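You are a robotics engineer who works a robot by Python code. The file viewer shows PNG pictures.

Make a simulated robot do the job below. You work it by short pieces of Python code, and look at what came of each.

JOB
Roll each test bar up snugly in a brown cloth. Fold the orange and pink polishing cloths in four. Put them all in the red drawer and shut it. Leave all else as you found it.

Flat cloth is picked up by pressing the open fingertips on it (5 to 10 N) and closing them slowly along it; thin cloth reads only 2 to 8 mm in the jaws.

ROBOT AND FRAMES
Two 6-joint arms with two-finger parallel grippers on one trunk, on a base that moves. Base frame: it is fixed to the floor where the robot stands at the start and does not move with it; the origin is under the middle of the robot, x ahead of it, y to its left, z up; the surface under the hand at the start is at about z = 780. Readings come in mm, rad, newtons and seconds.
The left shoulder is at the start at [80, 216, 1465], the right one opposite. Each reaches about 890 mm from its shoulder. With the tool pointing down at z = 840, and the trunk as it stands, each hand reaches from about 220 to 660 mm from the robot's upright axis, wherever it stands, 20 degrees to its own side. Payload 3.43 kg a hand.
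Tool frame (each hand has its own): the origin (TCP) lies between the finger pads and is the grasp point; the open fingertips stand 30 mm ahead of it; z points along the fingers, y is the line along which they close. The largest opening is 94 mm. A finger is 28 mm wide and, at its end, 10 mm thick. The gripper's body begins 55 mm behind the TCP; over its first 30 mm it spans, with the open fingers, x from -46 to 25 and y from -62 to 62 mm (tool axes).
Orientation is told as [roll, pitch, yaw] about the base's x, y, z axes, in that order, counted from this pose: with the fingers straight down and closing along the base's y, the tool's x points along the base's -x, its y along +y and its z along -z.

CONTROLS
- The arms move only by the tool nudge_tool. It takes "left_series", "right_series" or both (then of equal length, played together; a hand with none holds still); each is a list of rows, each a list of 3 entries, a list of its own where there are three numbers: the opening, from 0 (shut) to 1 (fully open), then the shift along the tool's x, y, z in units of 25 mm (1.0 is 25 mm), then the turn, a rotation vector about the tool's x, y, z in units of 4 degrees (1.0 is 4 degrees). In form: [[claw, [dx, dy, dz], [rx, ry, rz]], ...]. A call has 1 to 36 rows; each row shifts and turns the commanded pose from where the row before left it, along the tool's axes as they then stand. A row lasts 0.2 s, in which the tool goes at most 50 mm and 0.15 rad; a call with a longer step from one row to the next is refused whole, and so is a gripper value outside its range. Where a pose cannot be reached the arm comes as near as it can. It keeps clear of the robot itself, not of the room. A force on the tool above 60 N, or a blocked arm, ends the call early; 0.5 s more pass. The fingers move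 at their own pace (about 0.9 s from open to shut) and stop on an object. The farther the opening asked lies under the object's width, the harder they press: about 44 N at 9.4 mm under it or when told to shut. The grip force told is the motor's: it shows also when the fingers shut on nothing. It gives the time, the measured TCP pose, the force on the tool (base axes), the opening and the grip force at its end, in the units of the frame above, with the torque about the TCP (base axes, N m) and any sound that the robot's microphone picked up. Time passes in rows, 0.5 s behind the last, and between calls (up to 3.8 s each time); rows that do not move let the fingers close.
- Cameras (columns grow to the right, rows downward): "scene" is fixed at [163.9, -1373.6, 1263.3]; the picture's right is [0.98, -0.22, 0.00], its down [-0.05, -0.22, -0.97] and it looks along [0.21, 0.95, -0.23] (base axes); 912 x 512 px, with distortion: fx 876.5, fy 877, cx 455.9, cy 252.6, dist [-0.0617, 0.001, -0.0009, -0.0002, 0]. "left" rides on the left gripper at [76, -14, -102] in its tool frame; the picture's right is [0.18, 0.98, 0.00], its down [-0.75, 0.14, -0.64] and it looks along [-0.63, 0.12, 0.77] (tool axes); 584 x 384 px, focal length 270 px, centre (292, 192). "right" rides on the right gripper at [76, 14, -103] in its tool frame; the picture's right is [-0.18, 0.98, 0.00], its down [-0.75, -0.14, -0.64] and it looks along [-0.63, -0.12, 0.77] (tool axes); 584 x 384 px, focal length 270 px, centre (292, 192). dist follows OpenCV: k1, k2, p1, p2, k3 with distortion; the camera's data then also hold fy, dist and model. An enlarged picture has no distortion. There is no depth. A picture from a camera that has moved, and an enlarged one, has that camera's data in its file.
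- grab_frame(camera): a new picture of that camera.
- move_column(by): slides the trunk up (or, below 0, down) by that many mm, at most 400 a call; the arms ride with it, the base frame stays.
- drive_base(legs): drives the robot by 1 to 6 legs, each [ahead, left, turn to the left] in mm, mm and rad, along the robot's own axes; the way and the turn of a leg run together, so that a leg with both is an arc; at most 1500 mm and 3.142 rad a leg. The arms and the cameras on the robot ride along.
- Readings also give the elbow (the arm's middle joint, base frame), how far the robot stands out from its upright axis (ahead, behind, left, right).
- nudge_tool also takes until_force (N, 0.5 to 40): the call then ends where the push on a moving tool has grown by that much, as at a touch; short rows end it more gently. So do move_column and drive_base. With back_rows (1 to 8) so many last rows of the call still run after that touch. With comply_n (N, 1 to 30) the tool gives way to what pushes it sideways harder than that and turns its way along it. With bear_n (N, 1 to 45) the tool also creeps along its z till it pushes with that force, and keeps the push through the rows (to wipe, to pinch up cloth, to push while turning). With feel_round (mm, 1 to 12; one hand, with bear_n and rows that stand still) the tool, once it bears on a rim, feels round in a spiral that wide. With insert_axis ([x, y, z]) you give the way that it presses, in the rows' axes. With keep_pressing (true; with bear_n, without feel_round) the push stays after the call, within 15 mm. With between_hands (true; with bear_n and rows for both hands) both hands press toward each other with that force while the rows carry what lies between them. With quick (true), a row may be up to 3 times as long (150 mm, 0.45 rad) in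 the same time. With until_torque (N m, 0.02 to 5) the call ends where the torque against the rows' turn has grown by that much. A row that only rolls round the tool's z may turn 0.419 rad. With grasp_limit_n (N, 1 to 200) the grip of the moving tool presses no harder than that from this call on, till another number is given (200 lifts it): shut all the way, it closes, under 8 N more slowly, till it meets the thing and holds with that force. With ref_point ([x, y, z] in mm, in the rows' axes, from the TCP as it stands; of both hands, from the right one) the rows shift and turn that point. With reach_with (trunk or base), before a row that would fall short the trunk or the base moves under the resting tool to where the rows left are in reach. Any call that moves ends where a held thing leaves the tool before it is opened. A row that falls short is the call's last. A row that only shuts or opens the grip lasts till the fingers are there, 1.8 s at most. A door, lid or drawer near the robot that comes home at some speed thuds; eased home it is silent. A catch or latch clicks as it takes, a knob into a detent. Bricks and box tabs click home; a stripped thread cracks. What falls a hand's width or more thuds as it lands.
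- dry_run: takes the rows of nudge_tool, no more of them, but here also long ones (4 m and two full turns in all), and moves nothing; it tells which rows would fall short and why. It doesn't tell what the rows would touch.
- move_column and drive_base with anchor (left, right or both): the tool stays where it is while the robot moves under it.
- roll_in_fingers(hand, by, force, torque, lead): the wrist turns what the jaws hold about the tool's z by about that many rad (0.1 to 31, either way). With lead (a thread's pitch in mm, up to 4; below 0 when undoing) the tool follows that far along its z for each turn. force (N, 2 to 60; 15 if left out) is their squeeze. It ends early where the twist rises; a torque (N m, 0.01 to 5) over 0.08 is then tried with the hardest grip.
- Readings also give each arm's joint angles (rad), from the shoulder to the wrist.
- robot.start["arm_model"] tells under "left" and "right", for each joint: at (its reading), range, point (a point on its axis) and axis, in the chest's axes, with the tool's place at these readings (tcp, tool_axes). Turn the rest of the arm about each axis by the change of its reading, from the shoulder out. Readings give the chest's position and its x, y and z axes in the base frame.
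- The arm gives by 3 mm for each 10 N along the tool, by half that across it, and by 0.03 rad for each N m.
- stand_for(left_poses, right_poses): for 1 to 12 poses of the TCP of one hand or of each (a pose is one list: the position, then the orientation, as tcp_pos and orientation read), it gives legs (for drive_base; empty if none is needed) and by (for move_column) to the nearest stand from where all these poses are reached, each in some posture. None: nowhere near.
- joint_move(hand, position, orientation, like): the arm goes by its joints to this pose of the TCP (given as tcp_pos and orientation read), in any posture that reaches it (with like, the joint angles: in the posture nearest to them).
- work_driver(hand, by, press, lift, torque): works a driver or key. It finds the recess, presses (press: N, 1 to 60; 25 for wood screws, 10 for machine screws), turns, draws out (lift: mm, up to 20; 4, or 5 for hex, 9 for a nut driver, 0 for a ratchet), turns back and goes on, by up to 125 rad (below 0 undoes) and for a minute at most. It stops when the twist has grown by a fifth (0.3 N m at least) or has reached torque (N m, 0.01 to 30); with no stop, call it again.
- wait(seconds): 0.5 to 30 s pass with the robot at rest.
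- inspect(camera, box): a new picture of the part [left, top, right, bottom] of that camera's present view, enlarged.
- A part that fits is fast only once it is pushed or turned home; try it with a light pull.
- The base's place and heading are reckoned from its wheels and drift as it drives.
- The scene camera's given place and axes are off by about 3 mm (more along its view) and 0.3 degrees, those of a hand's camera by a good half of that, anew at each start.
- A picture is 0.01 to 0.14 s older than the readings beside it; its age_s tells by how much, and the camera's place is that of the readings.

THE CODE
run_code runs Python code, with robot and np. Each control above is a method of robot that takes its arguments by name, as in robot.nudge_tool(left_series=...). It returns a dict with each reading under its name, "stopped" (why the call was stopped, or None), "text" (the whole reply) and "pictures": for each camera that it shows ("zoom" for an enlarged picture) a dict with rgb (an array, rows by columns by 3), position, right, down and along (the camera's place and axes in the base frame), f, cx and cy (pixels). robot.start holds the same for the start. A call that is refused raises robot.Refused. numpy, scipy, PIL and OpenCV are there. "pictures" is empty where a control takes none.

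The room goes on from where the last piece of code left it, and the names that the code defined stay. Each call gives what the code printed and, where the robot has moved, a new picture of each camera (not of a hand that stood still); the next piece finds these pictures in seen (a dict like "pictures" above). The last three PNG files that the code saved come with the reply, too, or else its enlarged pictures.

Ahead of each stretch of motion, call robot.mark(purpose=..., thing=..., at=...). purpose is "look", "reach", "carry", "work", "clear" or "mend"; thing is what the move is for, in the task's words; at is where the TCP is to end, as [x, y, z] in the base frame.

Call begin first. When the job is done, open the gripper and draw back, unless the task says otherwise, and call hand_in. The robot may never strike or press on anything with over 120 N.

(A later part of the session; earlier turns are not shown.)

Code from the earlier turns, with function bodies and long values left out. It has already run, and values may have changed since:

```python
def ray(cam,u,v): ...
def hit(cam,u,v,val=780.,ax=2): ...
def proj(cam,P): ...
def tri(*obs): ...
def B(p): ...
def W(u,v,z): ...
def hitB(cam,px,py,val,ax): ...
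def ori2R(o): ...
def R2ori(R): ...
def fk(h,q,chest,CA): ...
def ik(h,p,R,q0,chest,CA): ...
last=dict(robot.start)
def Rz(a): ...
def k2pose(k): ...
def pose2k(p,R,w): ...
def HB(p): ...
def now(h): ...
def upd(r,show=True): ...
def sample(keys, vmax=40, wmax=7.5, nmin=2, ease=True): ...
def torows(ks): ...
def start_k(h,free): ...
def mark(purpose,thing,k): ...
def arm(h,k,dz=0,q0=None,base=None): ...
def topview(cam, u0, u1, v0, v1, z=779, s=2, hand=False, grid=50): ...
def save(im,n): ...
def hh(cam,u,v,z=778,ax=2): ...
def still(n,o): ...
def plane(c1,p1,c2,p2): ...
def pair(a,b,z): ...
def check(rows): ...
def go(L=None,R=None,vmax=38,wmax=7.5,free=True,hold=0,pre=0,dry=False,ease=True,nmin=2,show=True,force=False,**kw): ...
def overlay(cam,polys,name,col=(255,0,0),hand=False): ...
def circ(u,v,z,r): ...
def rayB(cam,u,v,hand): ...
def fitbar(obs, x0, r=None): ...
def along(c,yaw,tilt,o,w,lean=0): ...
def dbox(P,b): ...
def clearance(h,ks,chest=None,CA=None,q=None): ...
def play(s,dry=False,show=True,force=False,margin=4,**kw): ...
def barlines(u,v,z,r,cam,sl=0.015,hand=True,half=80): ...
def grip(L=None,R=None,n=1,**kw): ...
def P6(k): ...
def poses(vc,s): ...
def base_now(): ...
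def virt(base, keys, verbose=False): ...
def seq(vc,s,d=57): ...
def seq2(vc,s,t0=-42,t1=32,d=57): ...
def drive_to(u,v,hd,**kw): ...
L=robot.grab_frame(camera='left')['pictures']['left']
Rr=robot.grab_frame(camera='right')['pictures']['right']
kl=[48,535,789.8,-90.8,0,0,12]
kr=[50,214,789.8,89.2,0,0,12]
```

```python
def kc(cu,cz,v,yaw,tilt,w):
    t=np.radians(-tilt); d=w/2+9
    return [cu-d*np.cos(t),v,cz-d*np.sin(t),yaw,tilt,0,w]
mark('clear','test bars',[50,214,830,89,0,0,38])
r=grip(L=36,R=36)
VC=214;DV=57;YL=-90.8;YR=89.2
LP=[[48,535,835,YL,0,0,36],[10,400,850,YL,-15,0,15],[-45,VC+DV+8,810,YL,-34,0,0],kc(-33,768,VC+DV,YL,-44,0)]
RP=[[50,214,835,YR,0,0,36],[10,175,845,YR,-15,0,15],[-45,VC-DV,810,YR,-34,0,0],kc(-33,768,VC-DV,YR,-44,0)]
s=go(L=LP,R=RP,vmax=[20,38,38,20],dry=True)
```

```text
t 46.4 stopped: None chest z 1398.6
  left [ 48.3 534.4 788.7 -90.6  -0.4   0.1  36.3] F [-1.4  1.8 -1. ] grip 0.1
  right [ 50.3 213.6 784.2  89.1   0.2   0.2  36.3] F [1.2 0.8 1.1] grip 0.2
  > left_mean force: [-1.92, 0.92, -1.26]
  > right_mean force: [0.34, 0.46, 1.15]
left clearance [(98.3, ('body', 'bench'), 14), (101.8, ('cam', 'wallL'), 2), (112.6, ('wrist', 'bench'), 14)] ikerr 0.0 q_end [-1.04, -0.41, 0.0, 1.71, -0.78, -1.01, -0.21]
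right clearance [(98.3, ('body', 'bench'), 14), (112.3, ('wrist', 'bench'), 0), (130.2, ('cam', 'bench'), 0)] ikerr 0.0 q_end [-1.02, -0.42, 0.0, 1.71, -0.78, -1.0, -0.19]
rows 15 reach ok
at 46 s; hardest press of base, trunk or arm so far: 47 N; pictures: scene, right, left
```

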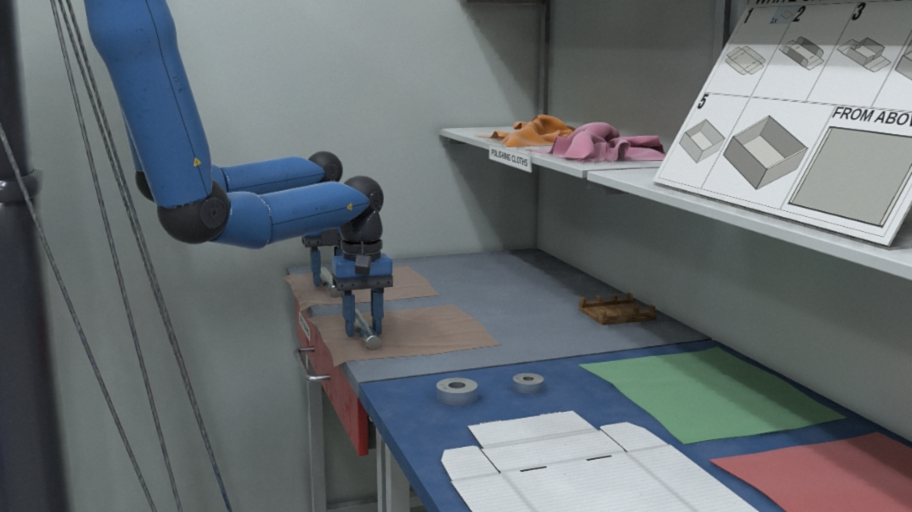

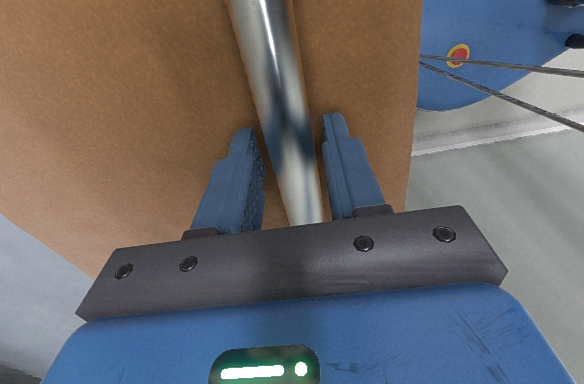

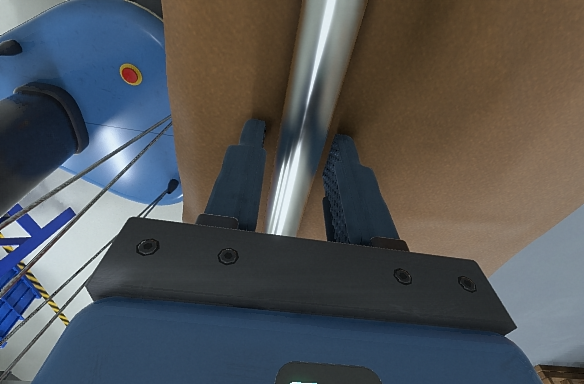

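```python
mark('reach','brown cloth',RP[-1])
r=go(L=LP,R=RP,vmax=[20,38,38,20])
z4=robot.inspect(camera='scene',box=[260,280,420,400])['pictures']['zoom']
```

```text
t 49.9 stopped: None chest z 1398.7
  left [-40.8 270.8 760.7 -91.  -44.   -0.4   0. ] F [ 1.5  1.1 -0.2] grip 33.9
  right [-40.  157.7 762.   89.1 -44.   -0.1   0. ] F [-0.6 -0.9  3.8] grip 34.2
at 50 s; hardest press of base, trunk or arm so far: 47 N; pictures: scene, right, left, 118_zoom.png
```

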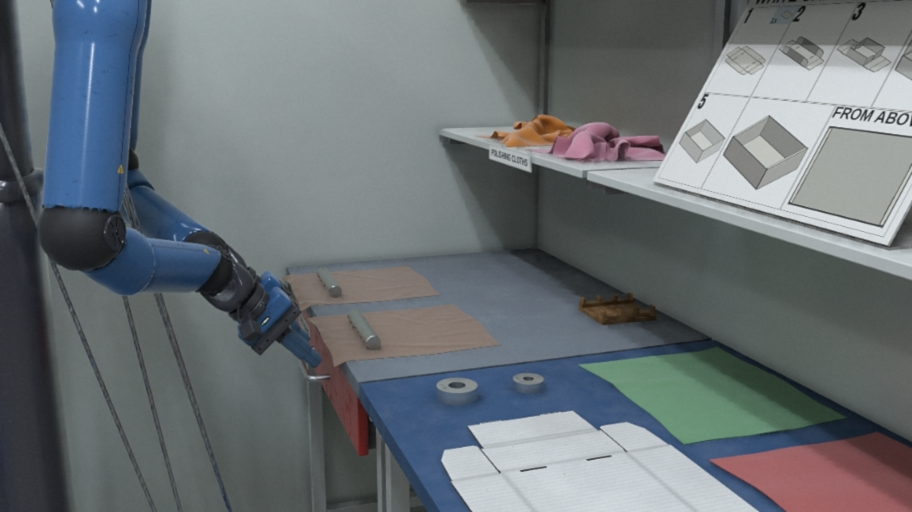

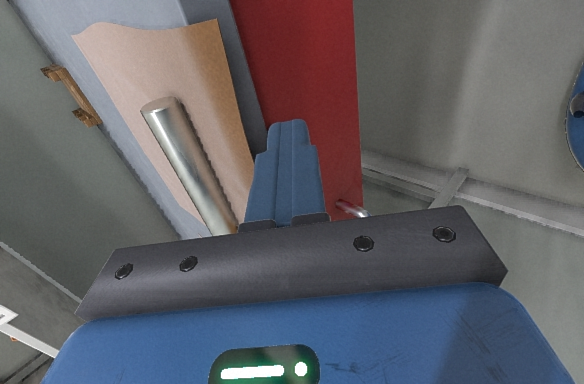

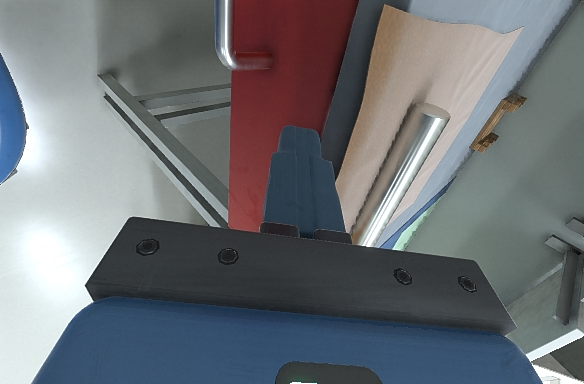

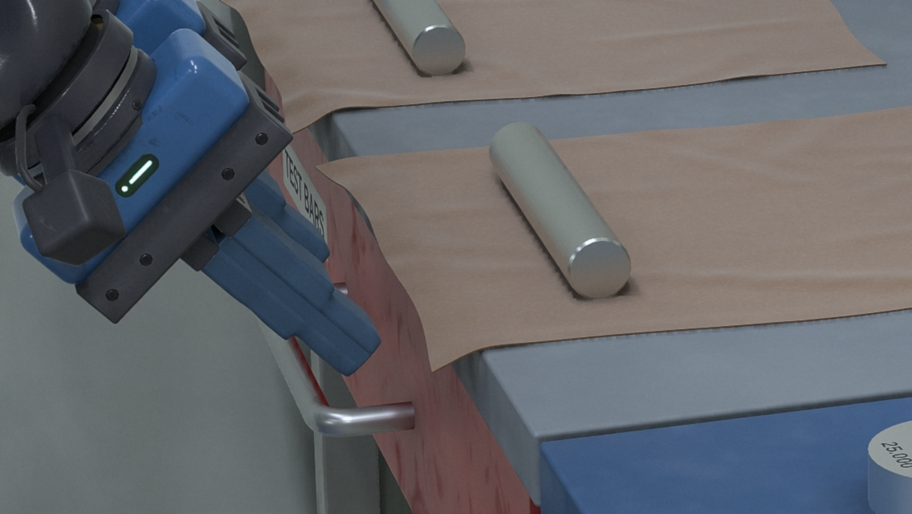

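```python
Lprev,Rprev=L,Rr
out=[]
ZZ={}
for h in ('left','right'):
    z=robot.inspect(camera=h,box=[215,95,375,200])['pictures']['zoom'];ZZ[h]=z
    p=np.array(last[h+'_tcp_pos']);R=ori2R(last[h+'_orientation'])
    T=lambda pts:HB(p+np.array(pts,float)@R.T)
    overlay(z,[T([[14,0,-10],[14,0,30]]),T([[14,-10,5],[14,-10,30],[14,10,30],[14,10,5]]),[[-6.5,100,780],[-6.5,330,780]],[[-20,100,777],[-20,330,777]]],h,hand=True)
```

```text
at 50 s; hardest press of base, trunk or arm so far: 47 N; pictures: left.png, right.png
```

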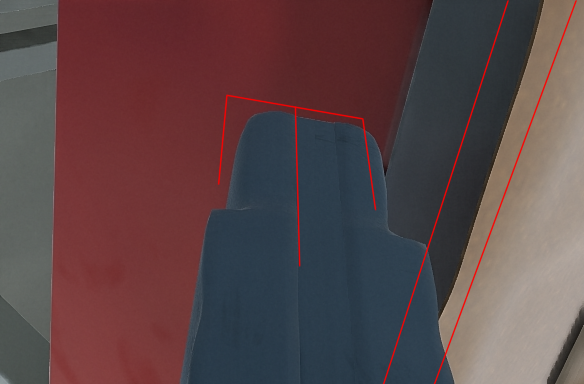

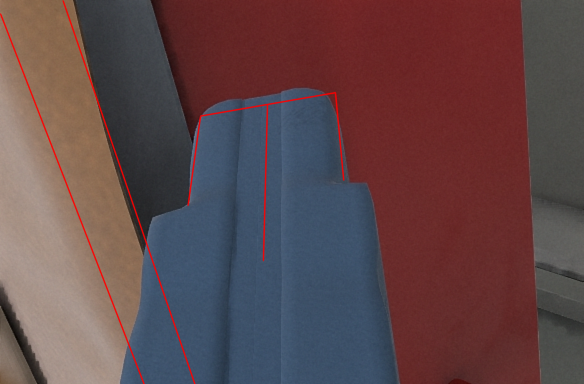

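```python
COFF={'left':(-2.2,-1.2),'right':(0.4,1.2)}
def fix(cam,h):
    c=dict(cam); c['position']=np.array(cam['position'])+COFF[h][0]*np.array(cam['right'])+COFF[h][1]*np.array(cam['down']); return c
def shot(h,box=None):
    if box is None: c=robot.grab_frame(camera=h)['pictures'][h]
    else: c=robot.inspect(camera=h,box=box)['pictures']['zoom']
    return fix(c,h) if h!='scene' else c
def both(f): return dict(L=f(VC+DV,YL),R=f(VC-DV,YR))
mark('work','brown cloth',kc(12,808,VC-DV,YR,-40,0))
r=go(**both(lambda v,y:[kc(-11,768,v,y,-44,0),kc(-9.5,781,v,y,-44,0),kc(-1,793,v,y,-43,0),kc(12,808,v,y,-40,0)]),vmax=[9,6,7,8])
z4=shot('scene',[270,280,420,380])
```

```text
t 52.8 stopped: None chest z 1398.6
  left [  5.9 271.1 802.2 -90.5 -40.1   0.6   0. ] F [-0.2  2.1 -1.8] grip 34.3
  right [  5.3 157.6 802.3  89.3 -40.   -0.1   0. ] F [1.1 0.5 1. ] grip 34.5
at 53 s; hardest press of base, trunk or arm so far: 47 N; pictures: scene, right, left, 124_zoom.png
```

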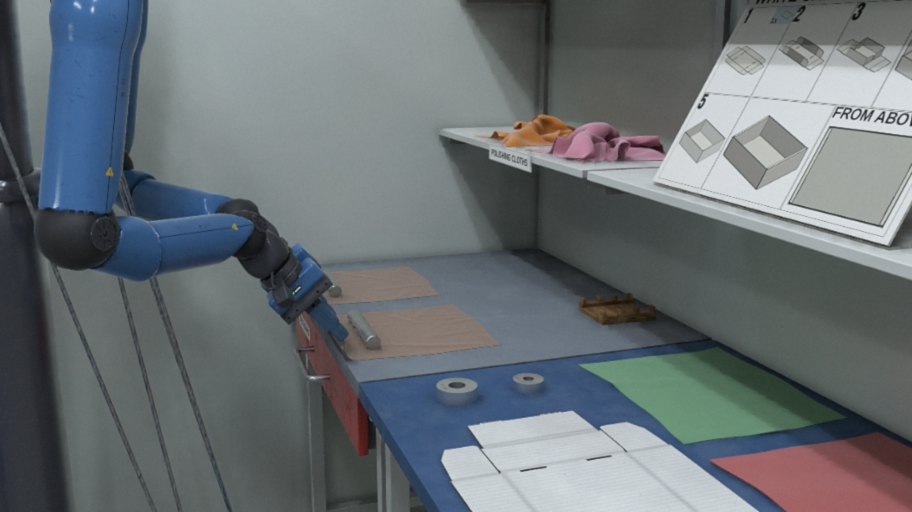

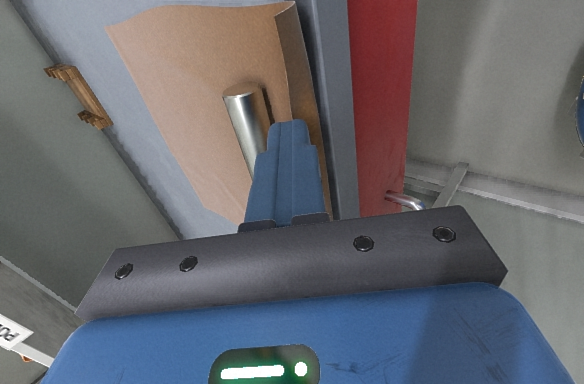

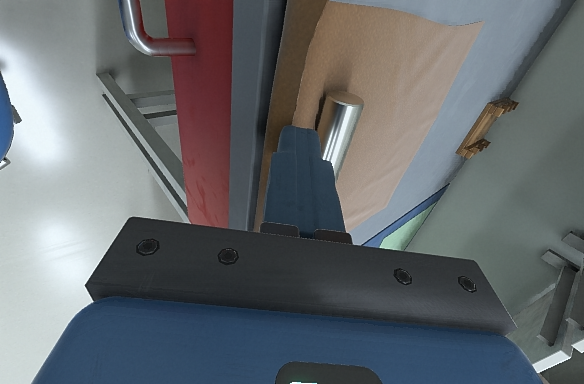

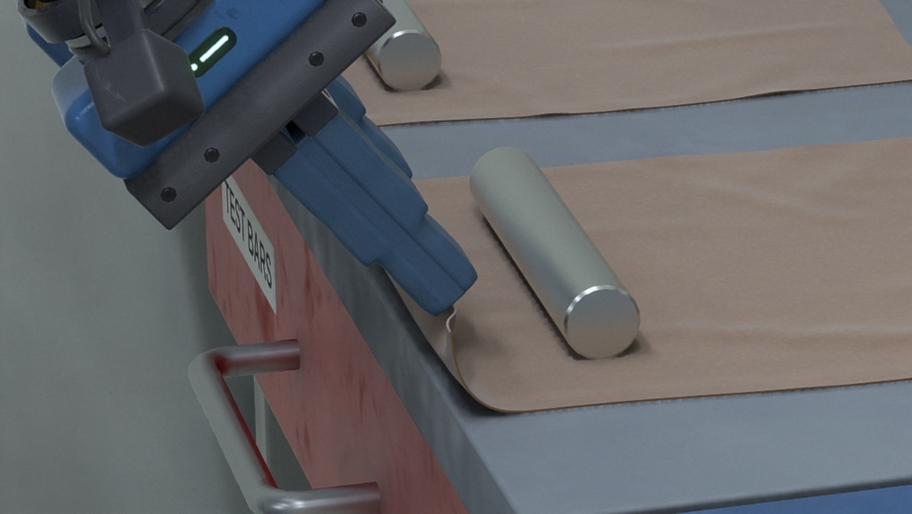

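```python
print([hitB(z4,*p,91,1) for p in [(505,410),(460,380),(449,330),(452,308)]])
mark('reach','brown cloth',[9,VC-DV,797,YR,-40,0,16])
r=go(**both(lambda v,y:[[5.5,v,802,y,-40,0,17],[9.5,v,797.5,y,-40,0,17]]),vmax=3,pre=0,nmin=4)
z4=shot('scene',[305,310,395,370])
a=shot('left',[215,40,395,160]);b=shot('right',[200,40,380,160]);save(np.hstack([a['rgb'],b['rgb']]),'a');save(z4['rgb'],'b')
```

```text
[array([ 12.3,  91. , 780.6]), array([ -1.4,  91. , 791.9]), array([ -4.4,  91. , 808.5]), array([ -3.2,  91. , 815.4])]
t 54.3 stopped: None chest z 1398.6
  left [  8.8 271.4 797.5 -91.2 -40.   -0.4  17. ] F [-0.  -0.1 -1.3] grip 0.1
  right [  9.1 156.8 797.2  89.3 -40.1  -0.1  17. ] F [-2.1  0.1  3.5] grip 0.1
at 54 s; hardest press of base, trunk or arm so far: 47 N; pictures: scene, right, left, a.png, b.png
```

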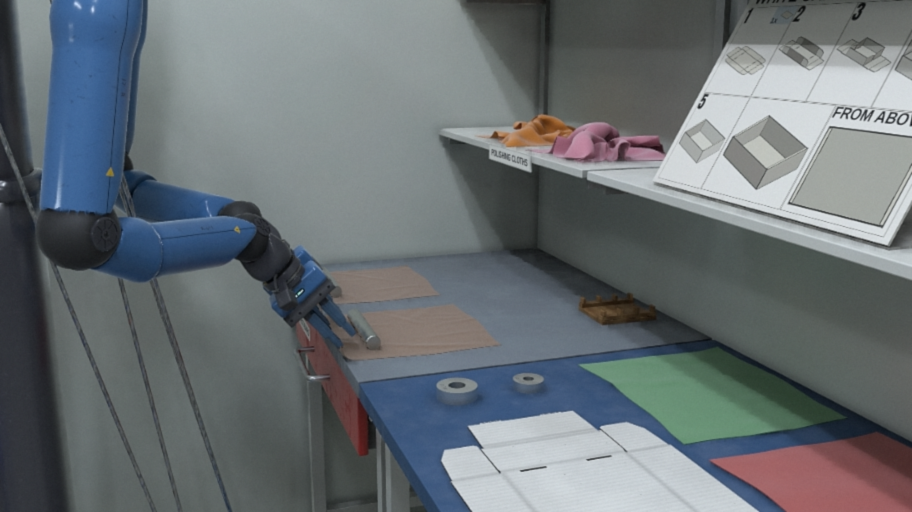

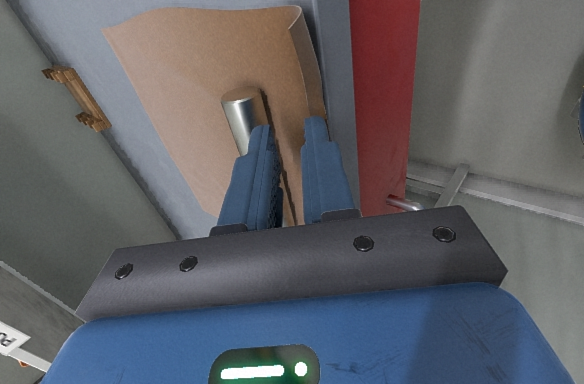

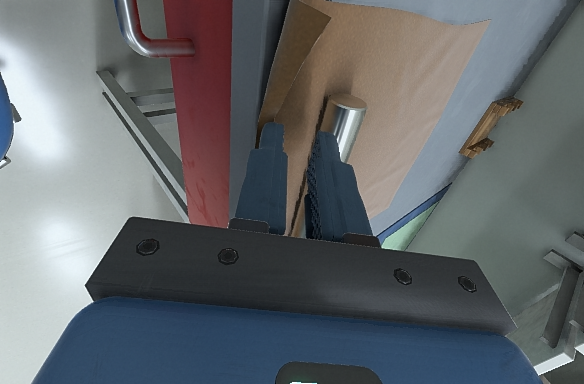

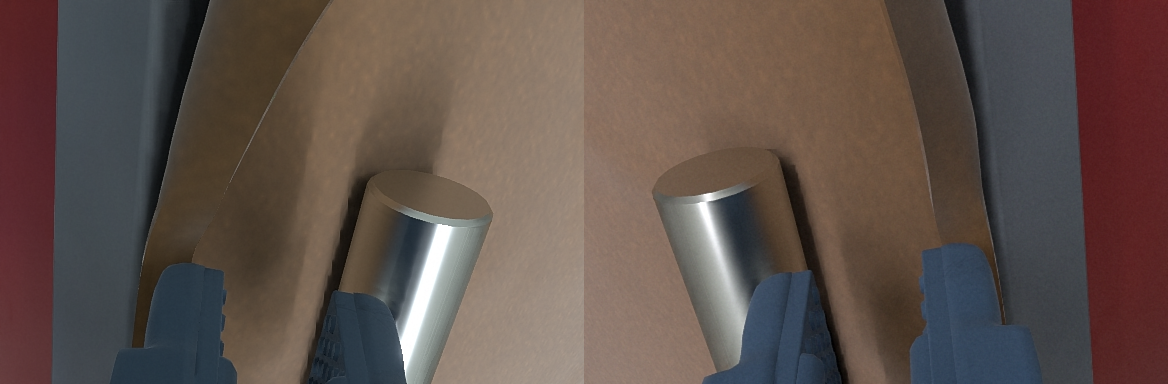

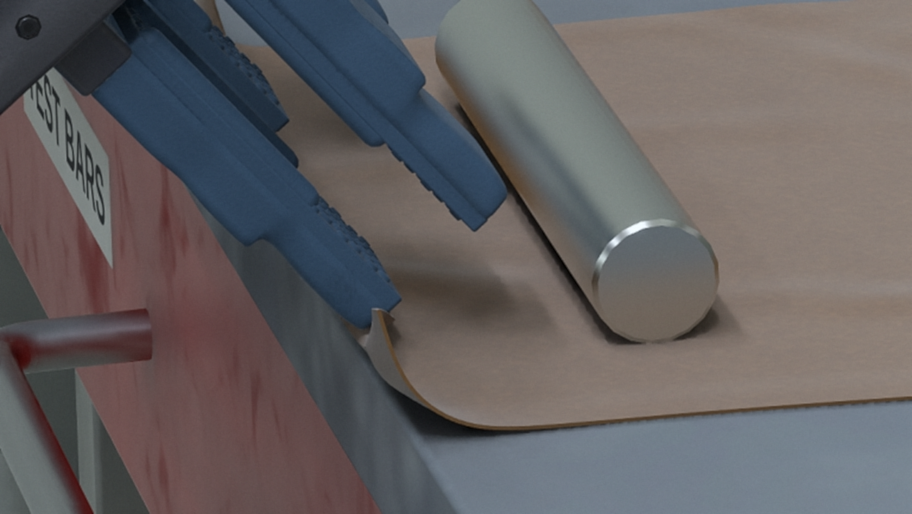

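```python
def kn(cu,cz,v,yaw,tilt,w):   # by the near finger's inner tip corner
    t=np.radians(-tilt); return [cu+w/2*np.cos(t),v,cz+w/2*np.sin(t),yaw,tilt,0,w]
mark('mend','brown cloth',kn(-28,767,VC-DV,YR,-48,28))
r=go(**both(lambda v,y:[kn(-6,801,v,y,-42,20),kn(-26,797,v,y,-45,26),kn(-29,767,v,y,-48,28)]),vmax=[7,9,12])
z4=shot('scene',[295,310,385,380])
a=shot('left',[245,40,425,160]);b=shot('right',[170,40,350,160]);save(np.hstack([a['rgb'],b['rgb']]),'a');save(z4['rgb'],'b')
```

```text
t 56.7 stopped: None chest z 1398.6
  left [-19.3 271.1 777.  -90.3 -47.7   0.4  27. ] F [ 0.6  1.2 -0.6] grip 0.0
  right [-19.2 156.7 777.9  89.  -48.1  -0.1  28.4] F [-0.   1.7  2.7] grip 0.1
at 57 s; hardest press of base, trunk or arm so far: 47 N; pictures: scene, right, left, a.png, b.png
```

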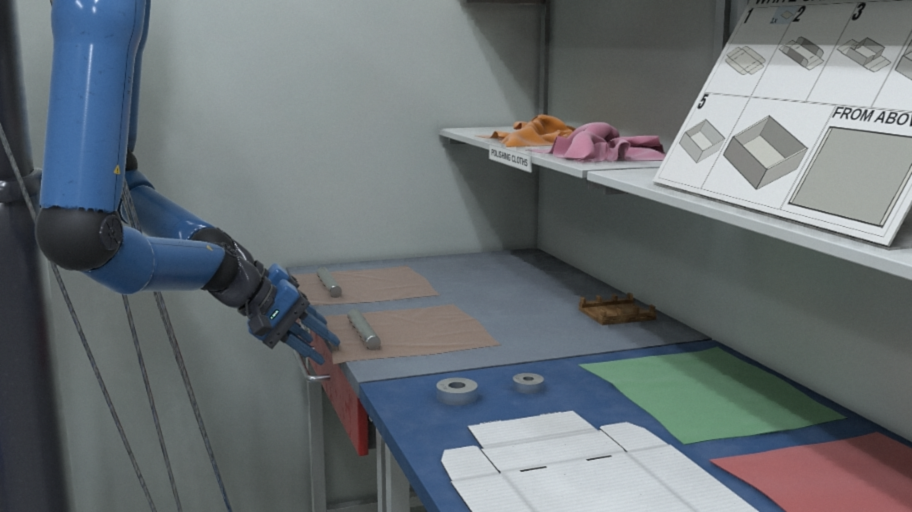

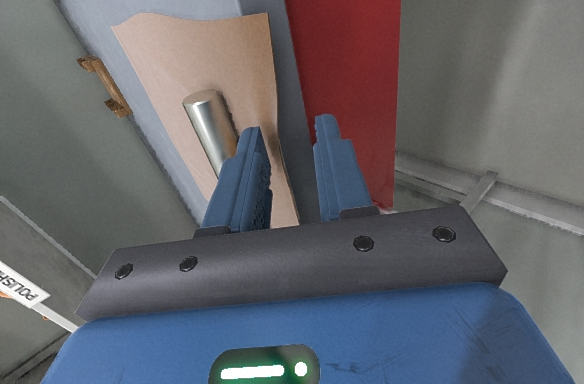

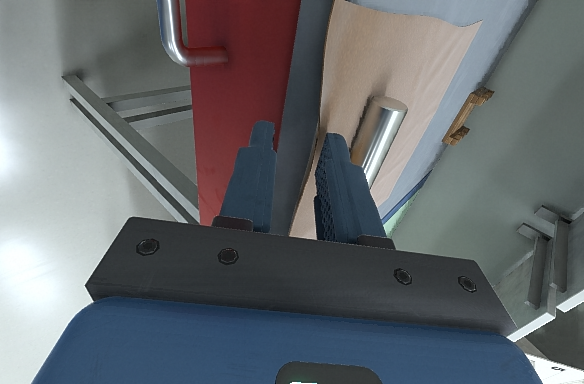

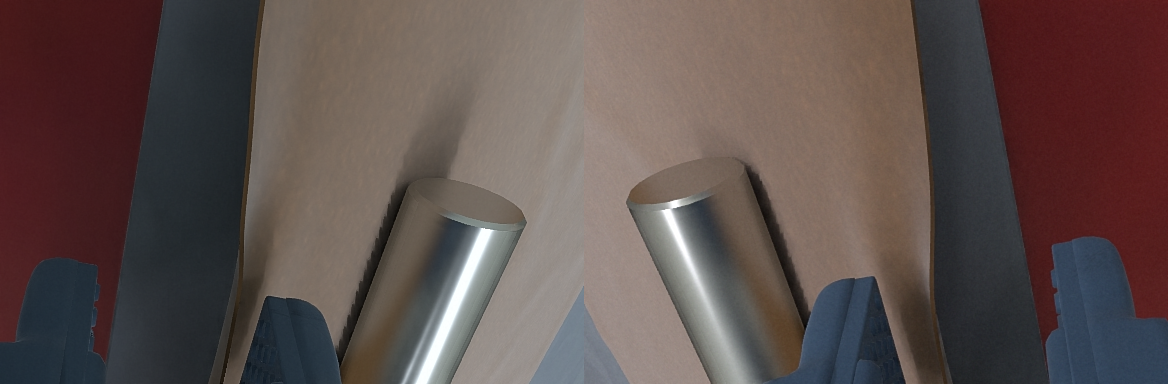

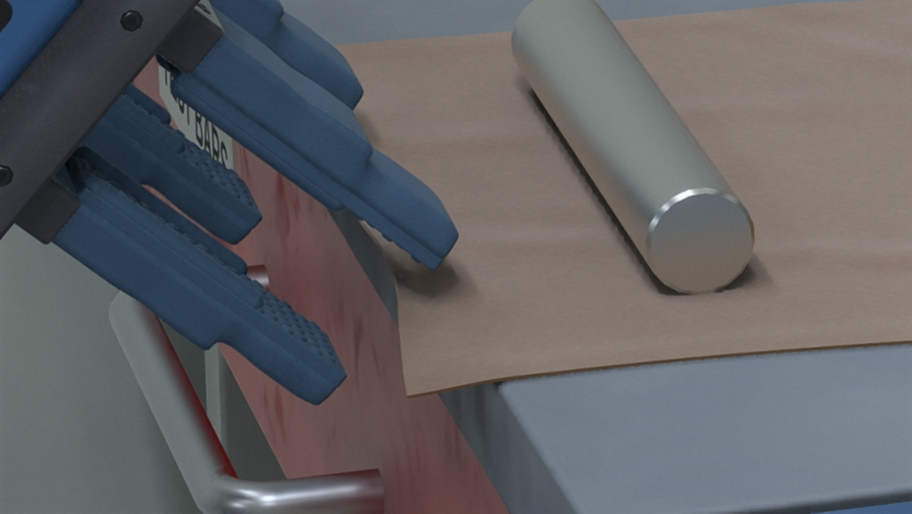

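```python
mark('reach','brown cloth',[-4,VC-DV,787,YR,-48,0,0])
r=go(**both(lambda v,y:[[-5,v,779.5,y,-48,0,27]]),vmax=6,show=False)
r=go(**both(lambda v,y:[[-4.5,v,783,y,-48,0,14],[-4,v,787,y,-48,0,0]]),vmax=2,hold=1)
z4=shot('scene',[295,310,385,380])
a=shot('left',[215,40,395,160]);b=shot('right',[200,40,380,160]);save(np.hstack([a['rgb'],b['rgb']]),'a');save(z4['rgb'],'b')
```

```text
t 60.2 stopped: None chest z 1398.6
  left [ -4.  270.5 787.1 -91.  -48.2   0.1   1.7] F [ 0.1  1.3 -3.7] grip 43.8
  right [ -3.9 156.9 786.6  89.1 -48.    0.1   1.7] F [-1.3 -0.1  2. ] grip 43.9
at 60 s; hardest press of base, trunk or arm so far: 47 N; pictures: scene, right, left, a.png, b.png
```

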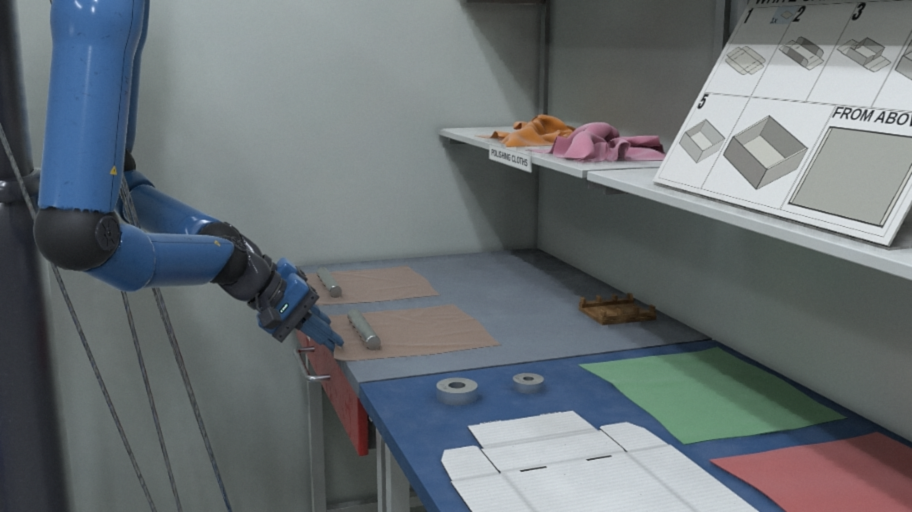

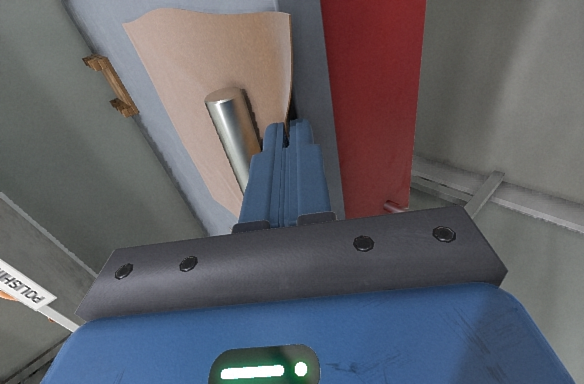

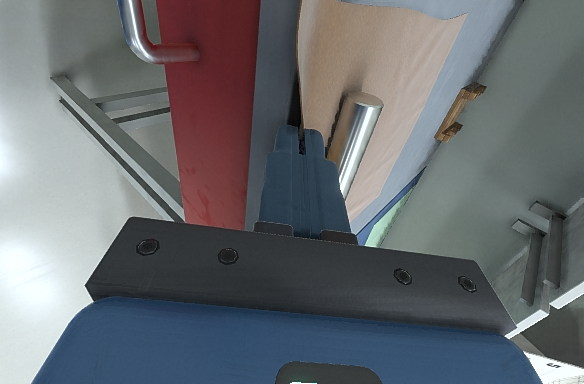

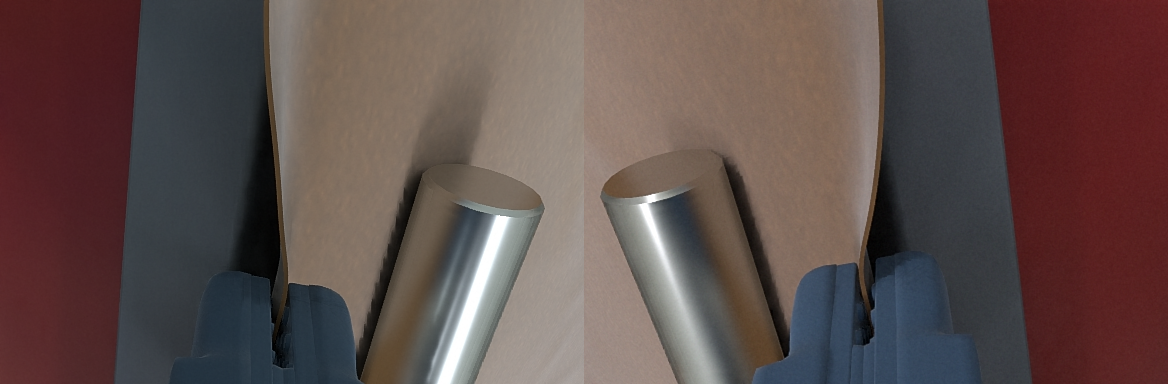

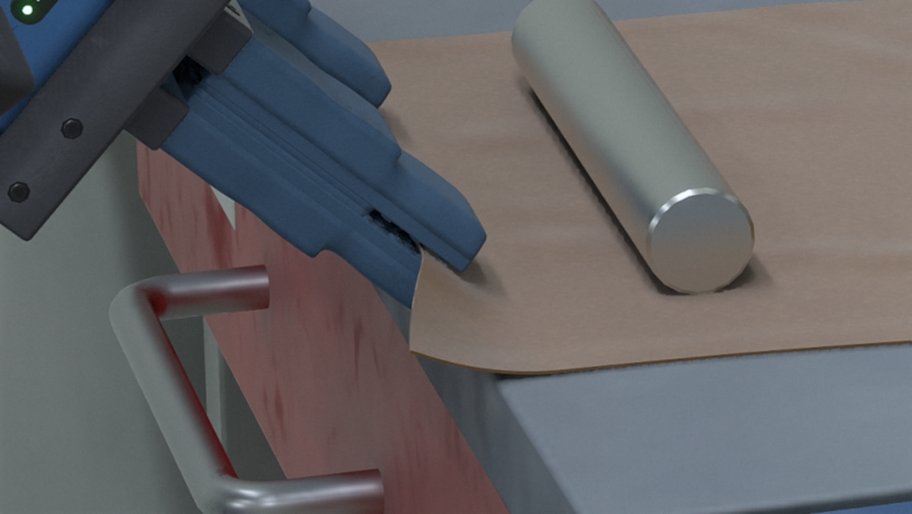

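```python
mark('work','brown cloth',[57,VC-DV,820,YR,22,0,0])
r=go(**both(lambda v,y:[[-1.5,v,799,y,-42,0,0],[9.5,v,816,y,-28,0,0],[36.5,v,828,y,-2,0,0],[57,v,820,y,22,0,0]]),vmax=12,wmax=7)
z4=shot('scene',[325,295,415,365])
```

```text
t 63.3 stopped: None chest z 1398.6
  left [ 57.  271.4 819.8 -90.9  22.1  -0.1   1.6] F [-3.3  0.5  1.8] grip 44.0
  right [ 56.7 157.4 820.2  89.6  22.1  -0.1   1.7] F [-2.1 -0.9  0.4] grip 44.1
at 63 s; hardest press of base, trunk or arm so far: 47 N; pictures: scene, right, left, 148_zoom.png
```

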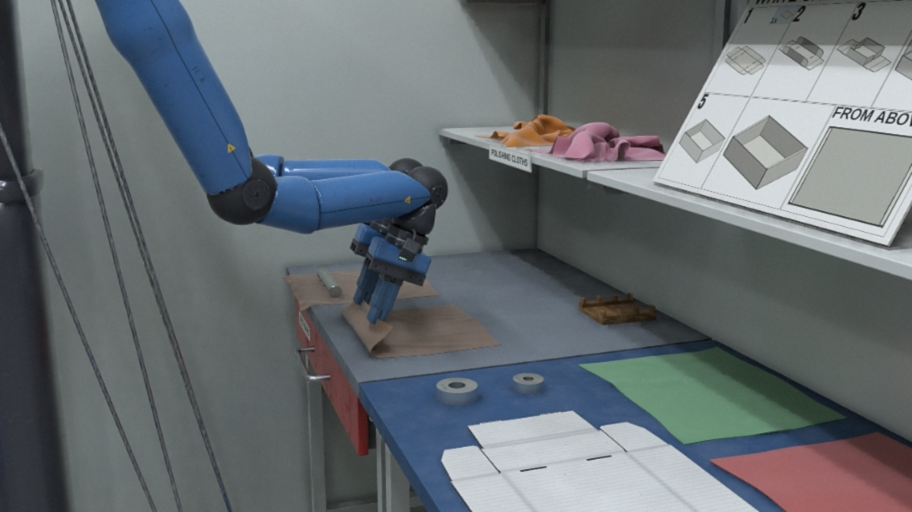

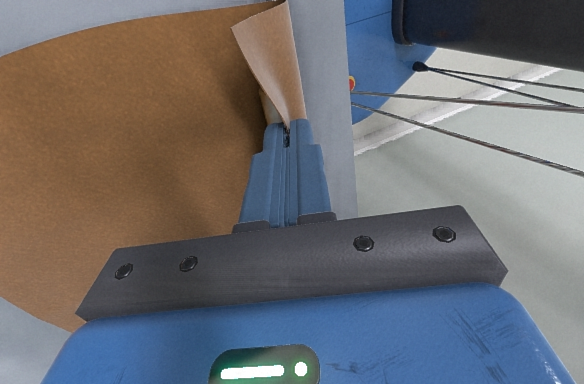

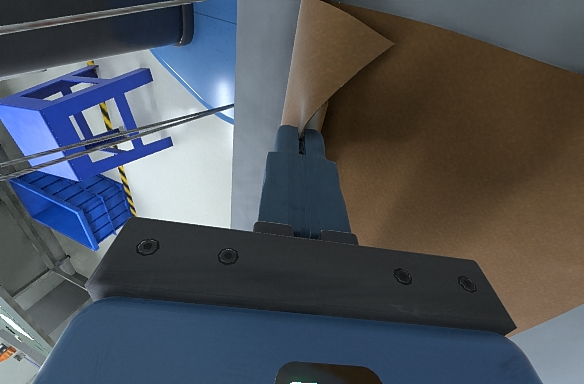

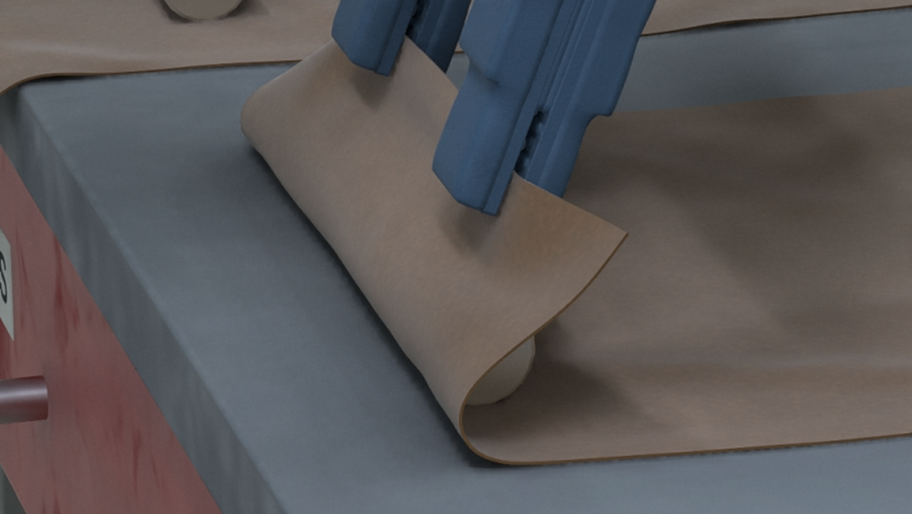

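```python
zprev=shot('scene',[295,310,385,380])
print(hitB(zprev,700,240,792,2),hitB(z4,481,351,792,2))
print(hitB(zprev,700,240,132,1),hitB(z4,481,351,132,1))
c=hitB(zprev,700,240,132,1)
overlay(z4,[circ(c[0],132,c[2],12.5)],'a')
```

```text
[ 52.5 130.2 792. ] [ 52.6 129.8 792. ]
[ 52.9 132.  791.3] [ 53.1 132.  791.2]
at 63 s; hardest press of base, trunk or arm so far: 47 N; pictures: a.png
```

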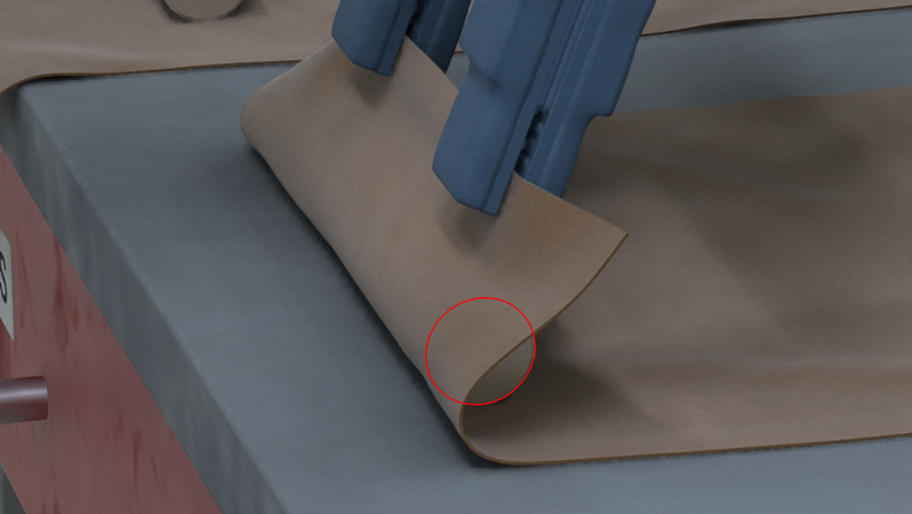

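```python
mark('work','brown cloth',[42,VC-DV,817,YR,-18,0,38])
r=go(**both(lambda v,y:[[62,v,813,y,27,0,0]]),vmax=6,show=False)
r=go(**both(lambda v,y:[[63,v,815,y,27,0,20],[66,v,829,y,22,0,38],[56,v,828,y,2,0,38],[43,v,818,y,-18,0,38]]),vmax=[1.2,8,12,12],wmax=7)
z4=shot('scene',[325,295,415,365])
```

```text
t 68.1 stopped: None chest z 1398.6
  left [ 42.8 271.1 818.1 -90.9 -17.8  -0.1  37.6] F [ 2.8  0.5 -1.1] grip 0.1
  right [ 42.6 157.5 817.4  88.9 -17.7  -0.2  37.7] F [-0.2 -0.4  1.5] grip 0.1
at 68 s; hardest press of base, trunk or arm so far: 47 N; pictures: scene, right, left, 155_zoom.png
```

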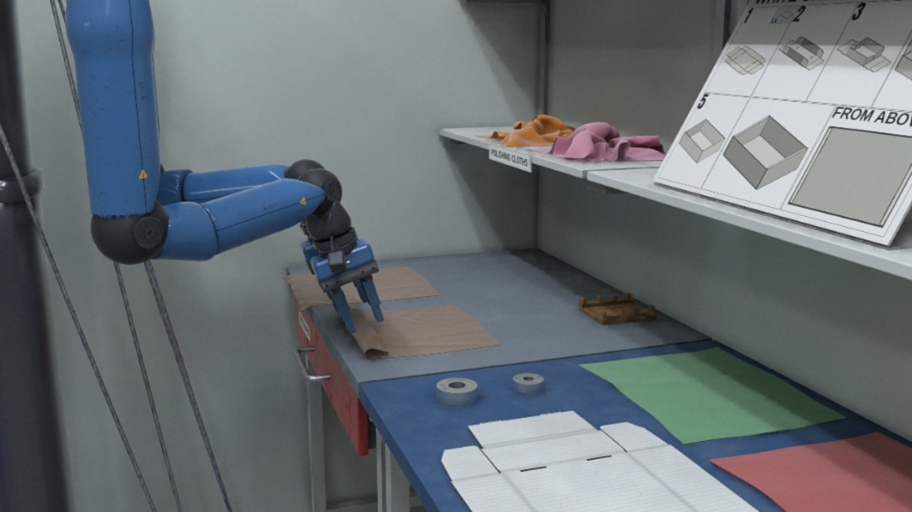

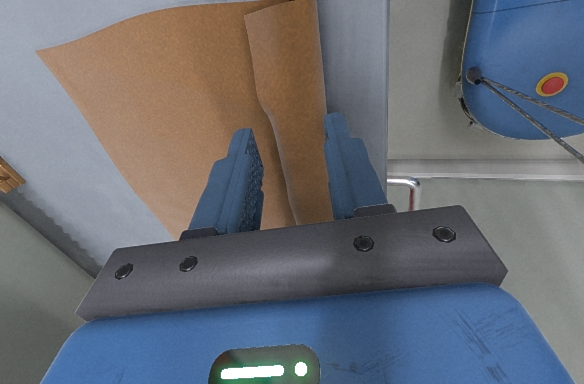

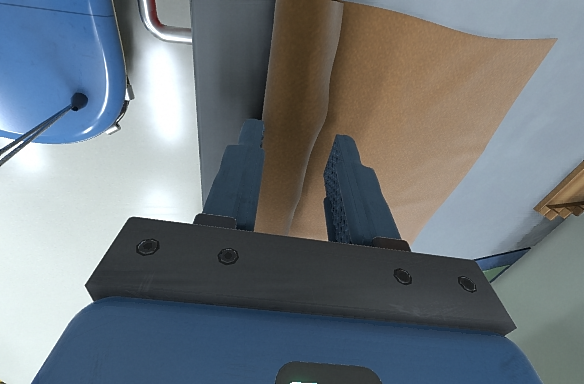

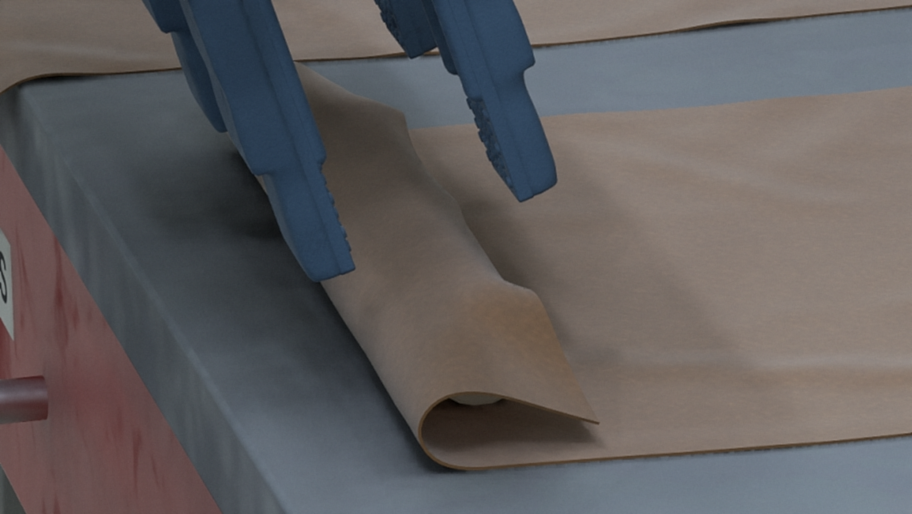

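```python
DV=63
def ksd(cu,cz,v,yaw,tilt,o,w):
    t=np.radians(tilt); du=(v-VC)*np.tan(np.radians(0.8))
    return [cu+du-o*np.sin(t),v,cz-o*np.cos(t),yaw,tilt,0,w]
mark('reach','test bar in brown cloth',ksd(50,794.3,VC-DV,YR,-18,4,20))
r=go(**both(lambda v,y:[ksd(50,794.3,v,y,-18,-10,38),ksd(50,794.3,v,y,-18,3.5,34)]),vmax=[8,5],show=False)
r=grip(L=15,R=15,grasp_limit_n=20)
z4=shot('scene',[325,295,415,365])
```

```text
t 71.9 stopped: None chest z 1398.7
  left [ 51.7 276.8 791.9 -91.  -18.1  -0.2  25.4] F [-1.5  0.1 -0.1] grip 16.7
  right [ 50.9 150.7 790.7  89.3 -18.2   0.2  25.5] F [-0.6 -1.8  0.5] grip 17.2
  > left_mean force: [-1.11, -0.4, -0.87]
  > right_mean force: [-1.75, -1.12, 1.38]
at 72 s; hardest press of base, trunk or arm so far: 47 N; pictures: scene, right, left, 160_zoom.png
```

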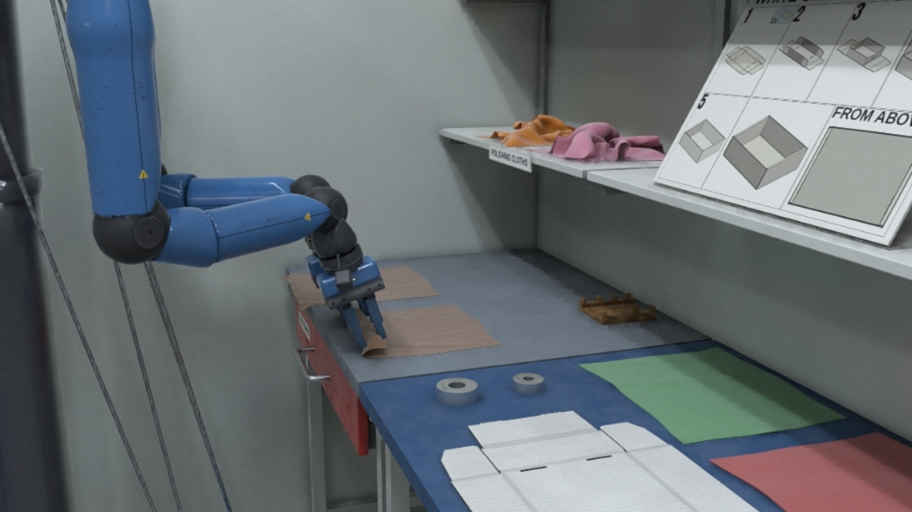

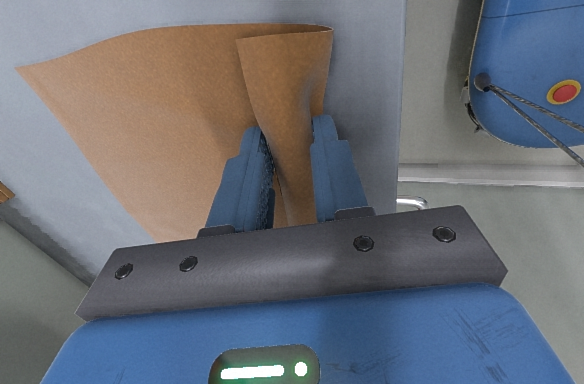

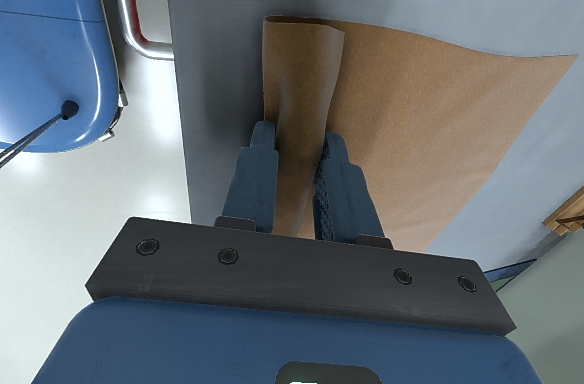

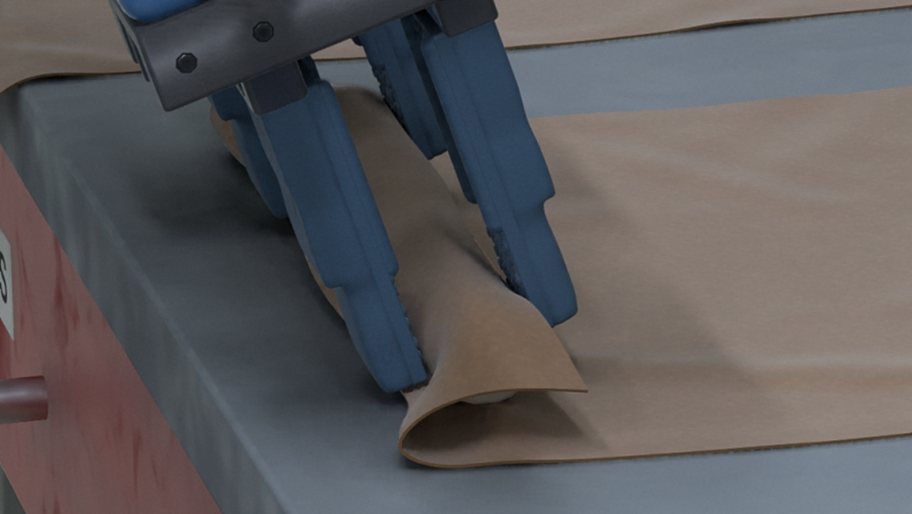

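```python
a=shot('left',[235,90,385,240]);b=shot('right',[200,90,350,240]);save(np.hstack([a['rgb'],b['rgb']]),'a')
z5=shot('scene',[350,320,400,362]);save(z5['rgb'],'b')
```

```text
at 72 s; hardest press of base, trunk or arm so far: 47 N; pictures: a.png, b.png
```

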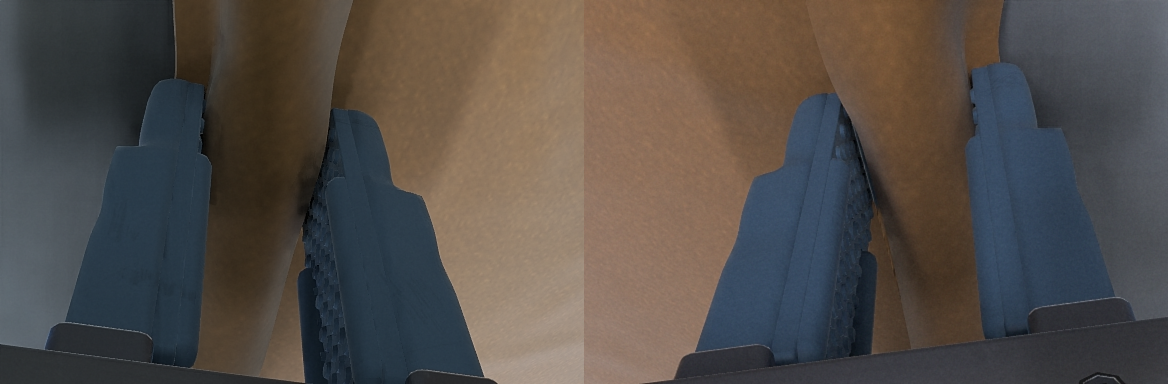

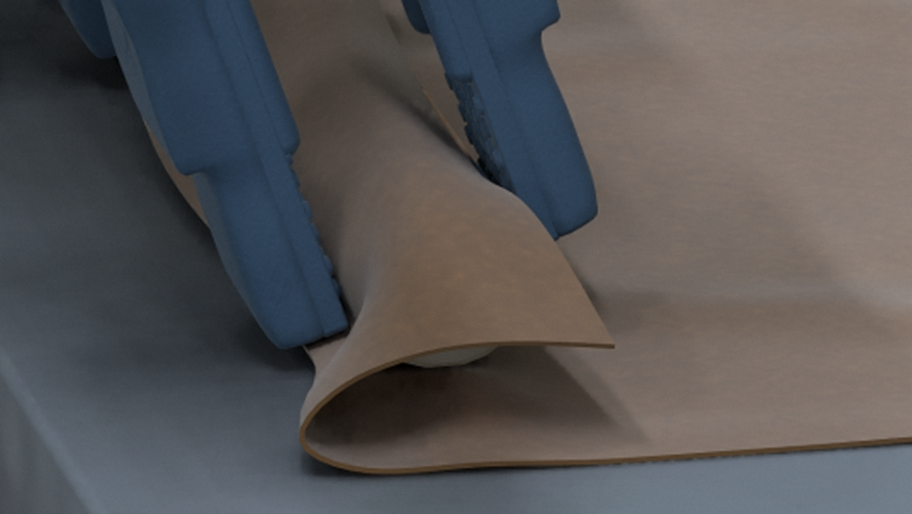

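```python
mark('work','test bar in brown cloth',ksd(52,794.8,VC-DV,YR,26,3,15))
r=go(**both(lambda v,y:[ksd(50,797.5,v,y,-13,3,15),ksd(51,798,v,y,12,3,15),ksd(52,795.5,v,y,26,3,15)]),vmax=8,wmax=6)
z4=shot('scene',[325,295,415,365])
a=shot('left',[205,0,415,240]);b=shot('right',[170,0,380,240]);save(np.hstack([a['rgb'],b['rgb']]),'a');save(z4['rgb'],'b')
```

```text
t 74.0 stopped: None chest z 1398.7
  left [ 51.9 276.3 792.6 -90.9  26.2   0.1  25.5] F [-5.4  1.7  0.5] grip 17.3
  right [ 49.8 150.1 792.1  88.9  26.2   0.3  25.5] F [ 0.8  2.5 -2.9] grip 16.9
at 74 s; hardest press of base, trunk or arm so far: 47 N; pictures: scene, right, left, a.png, b.png
```

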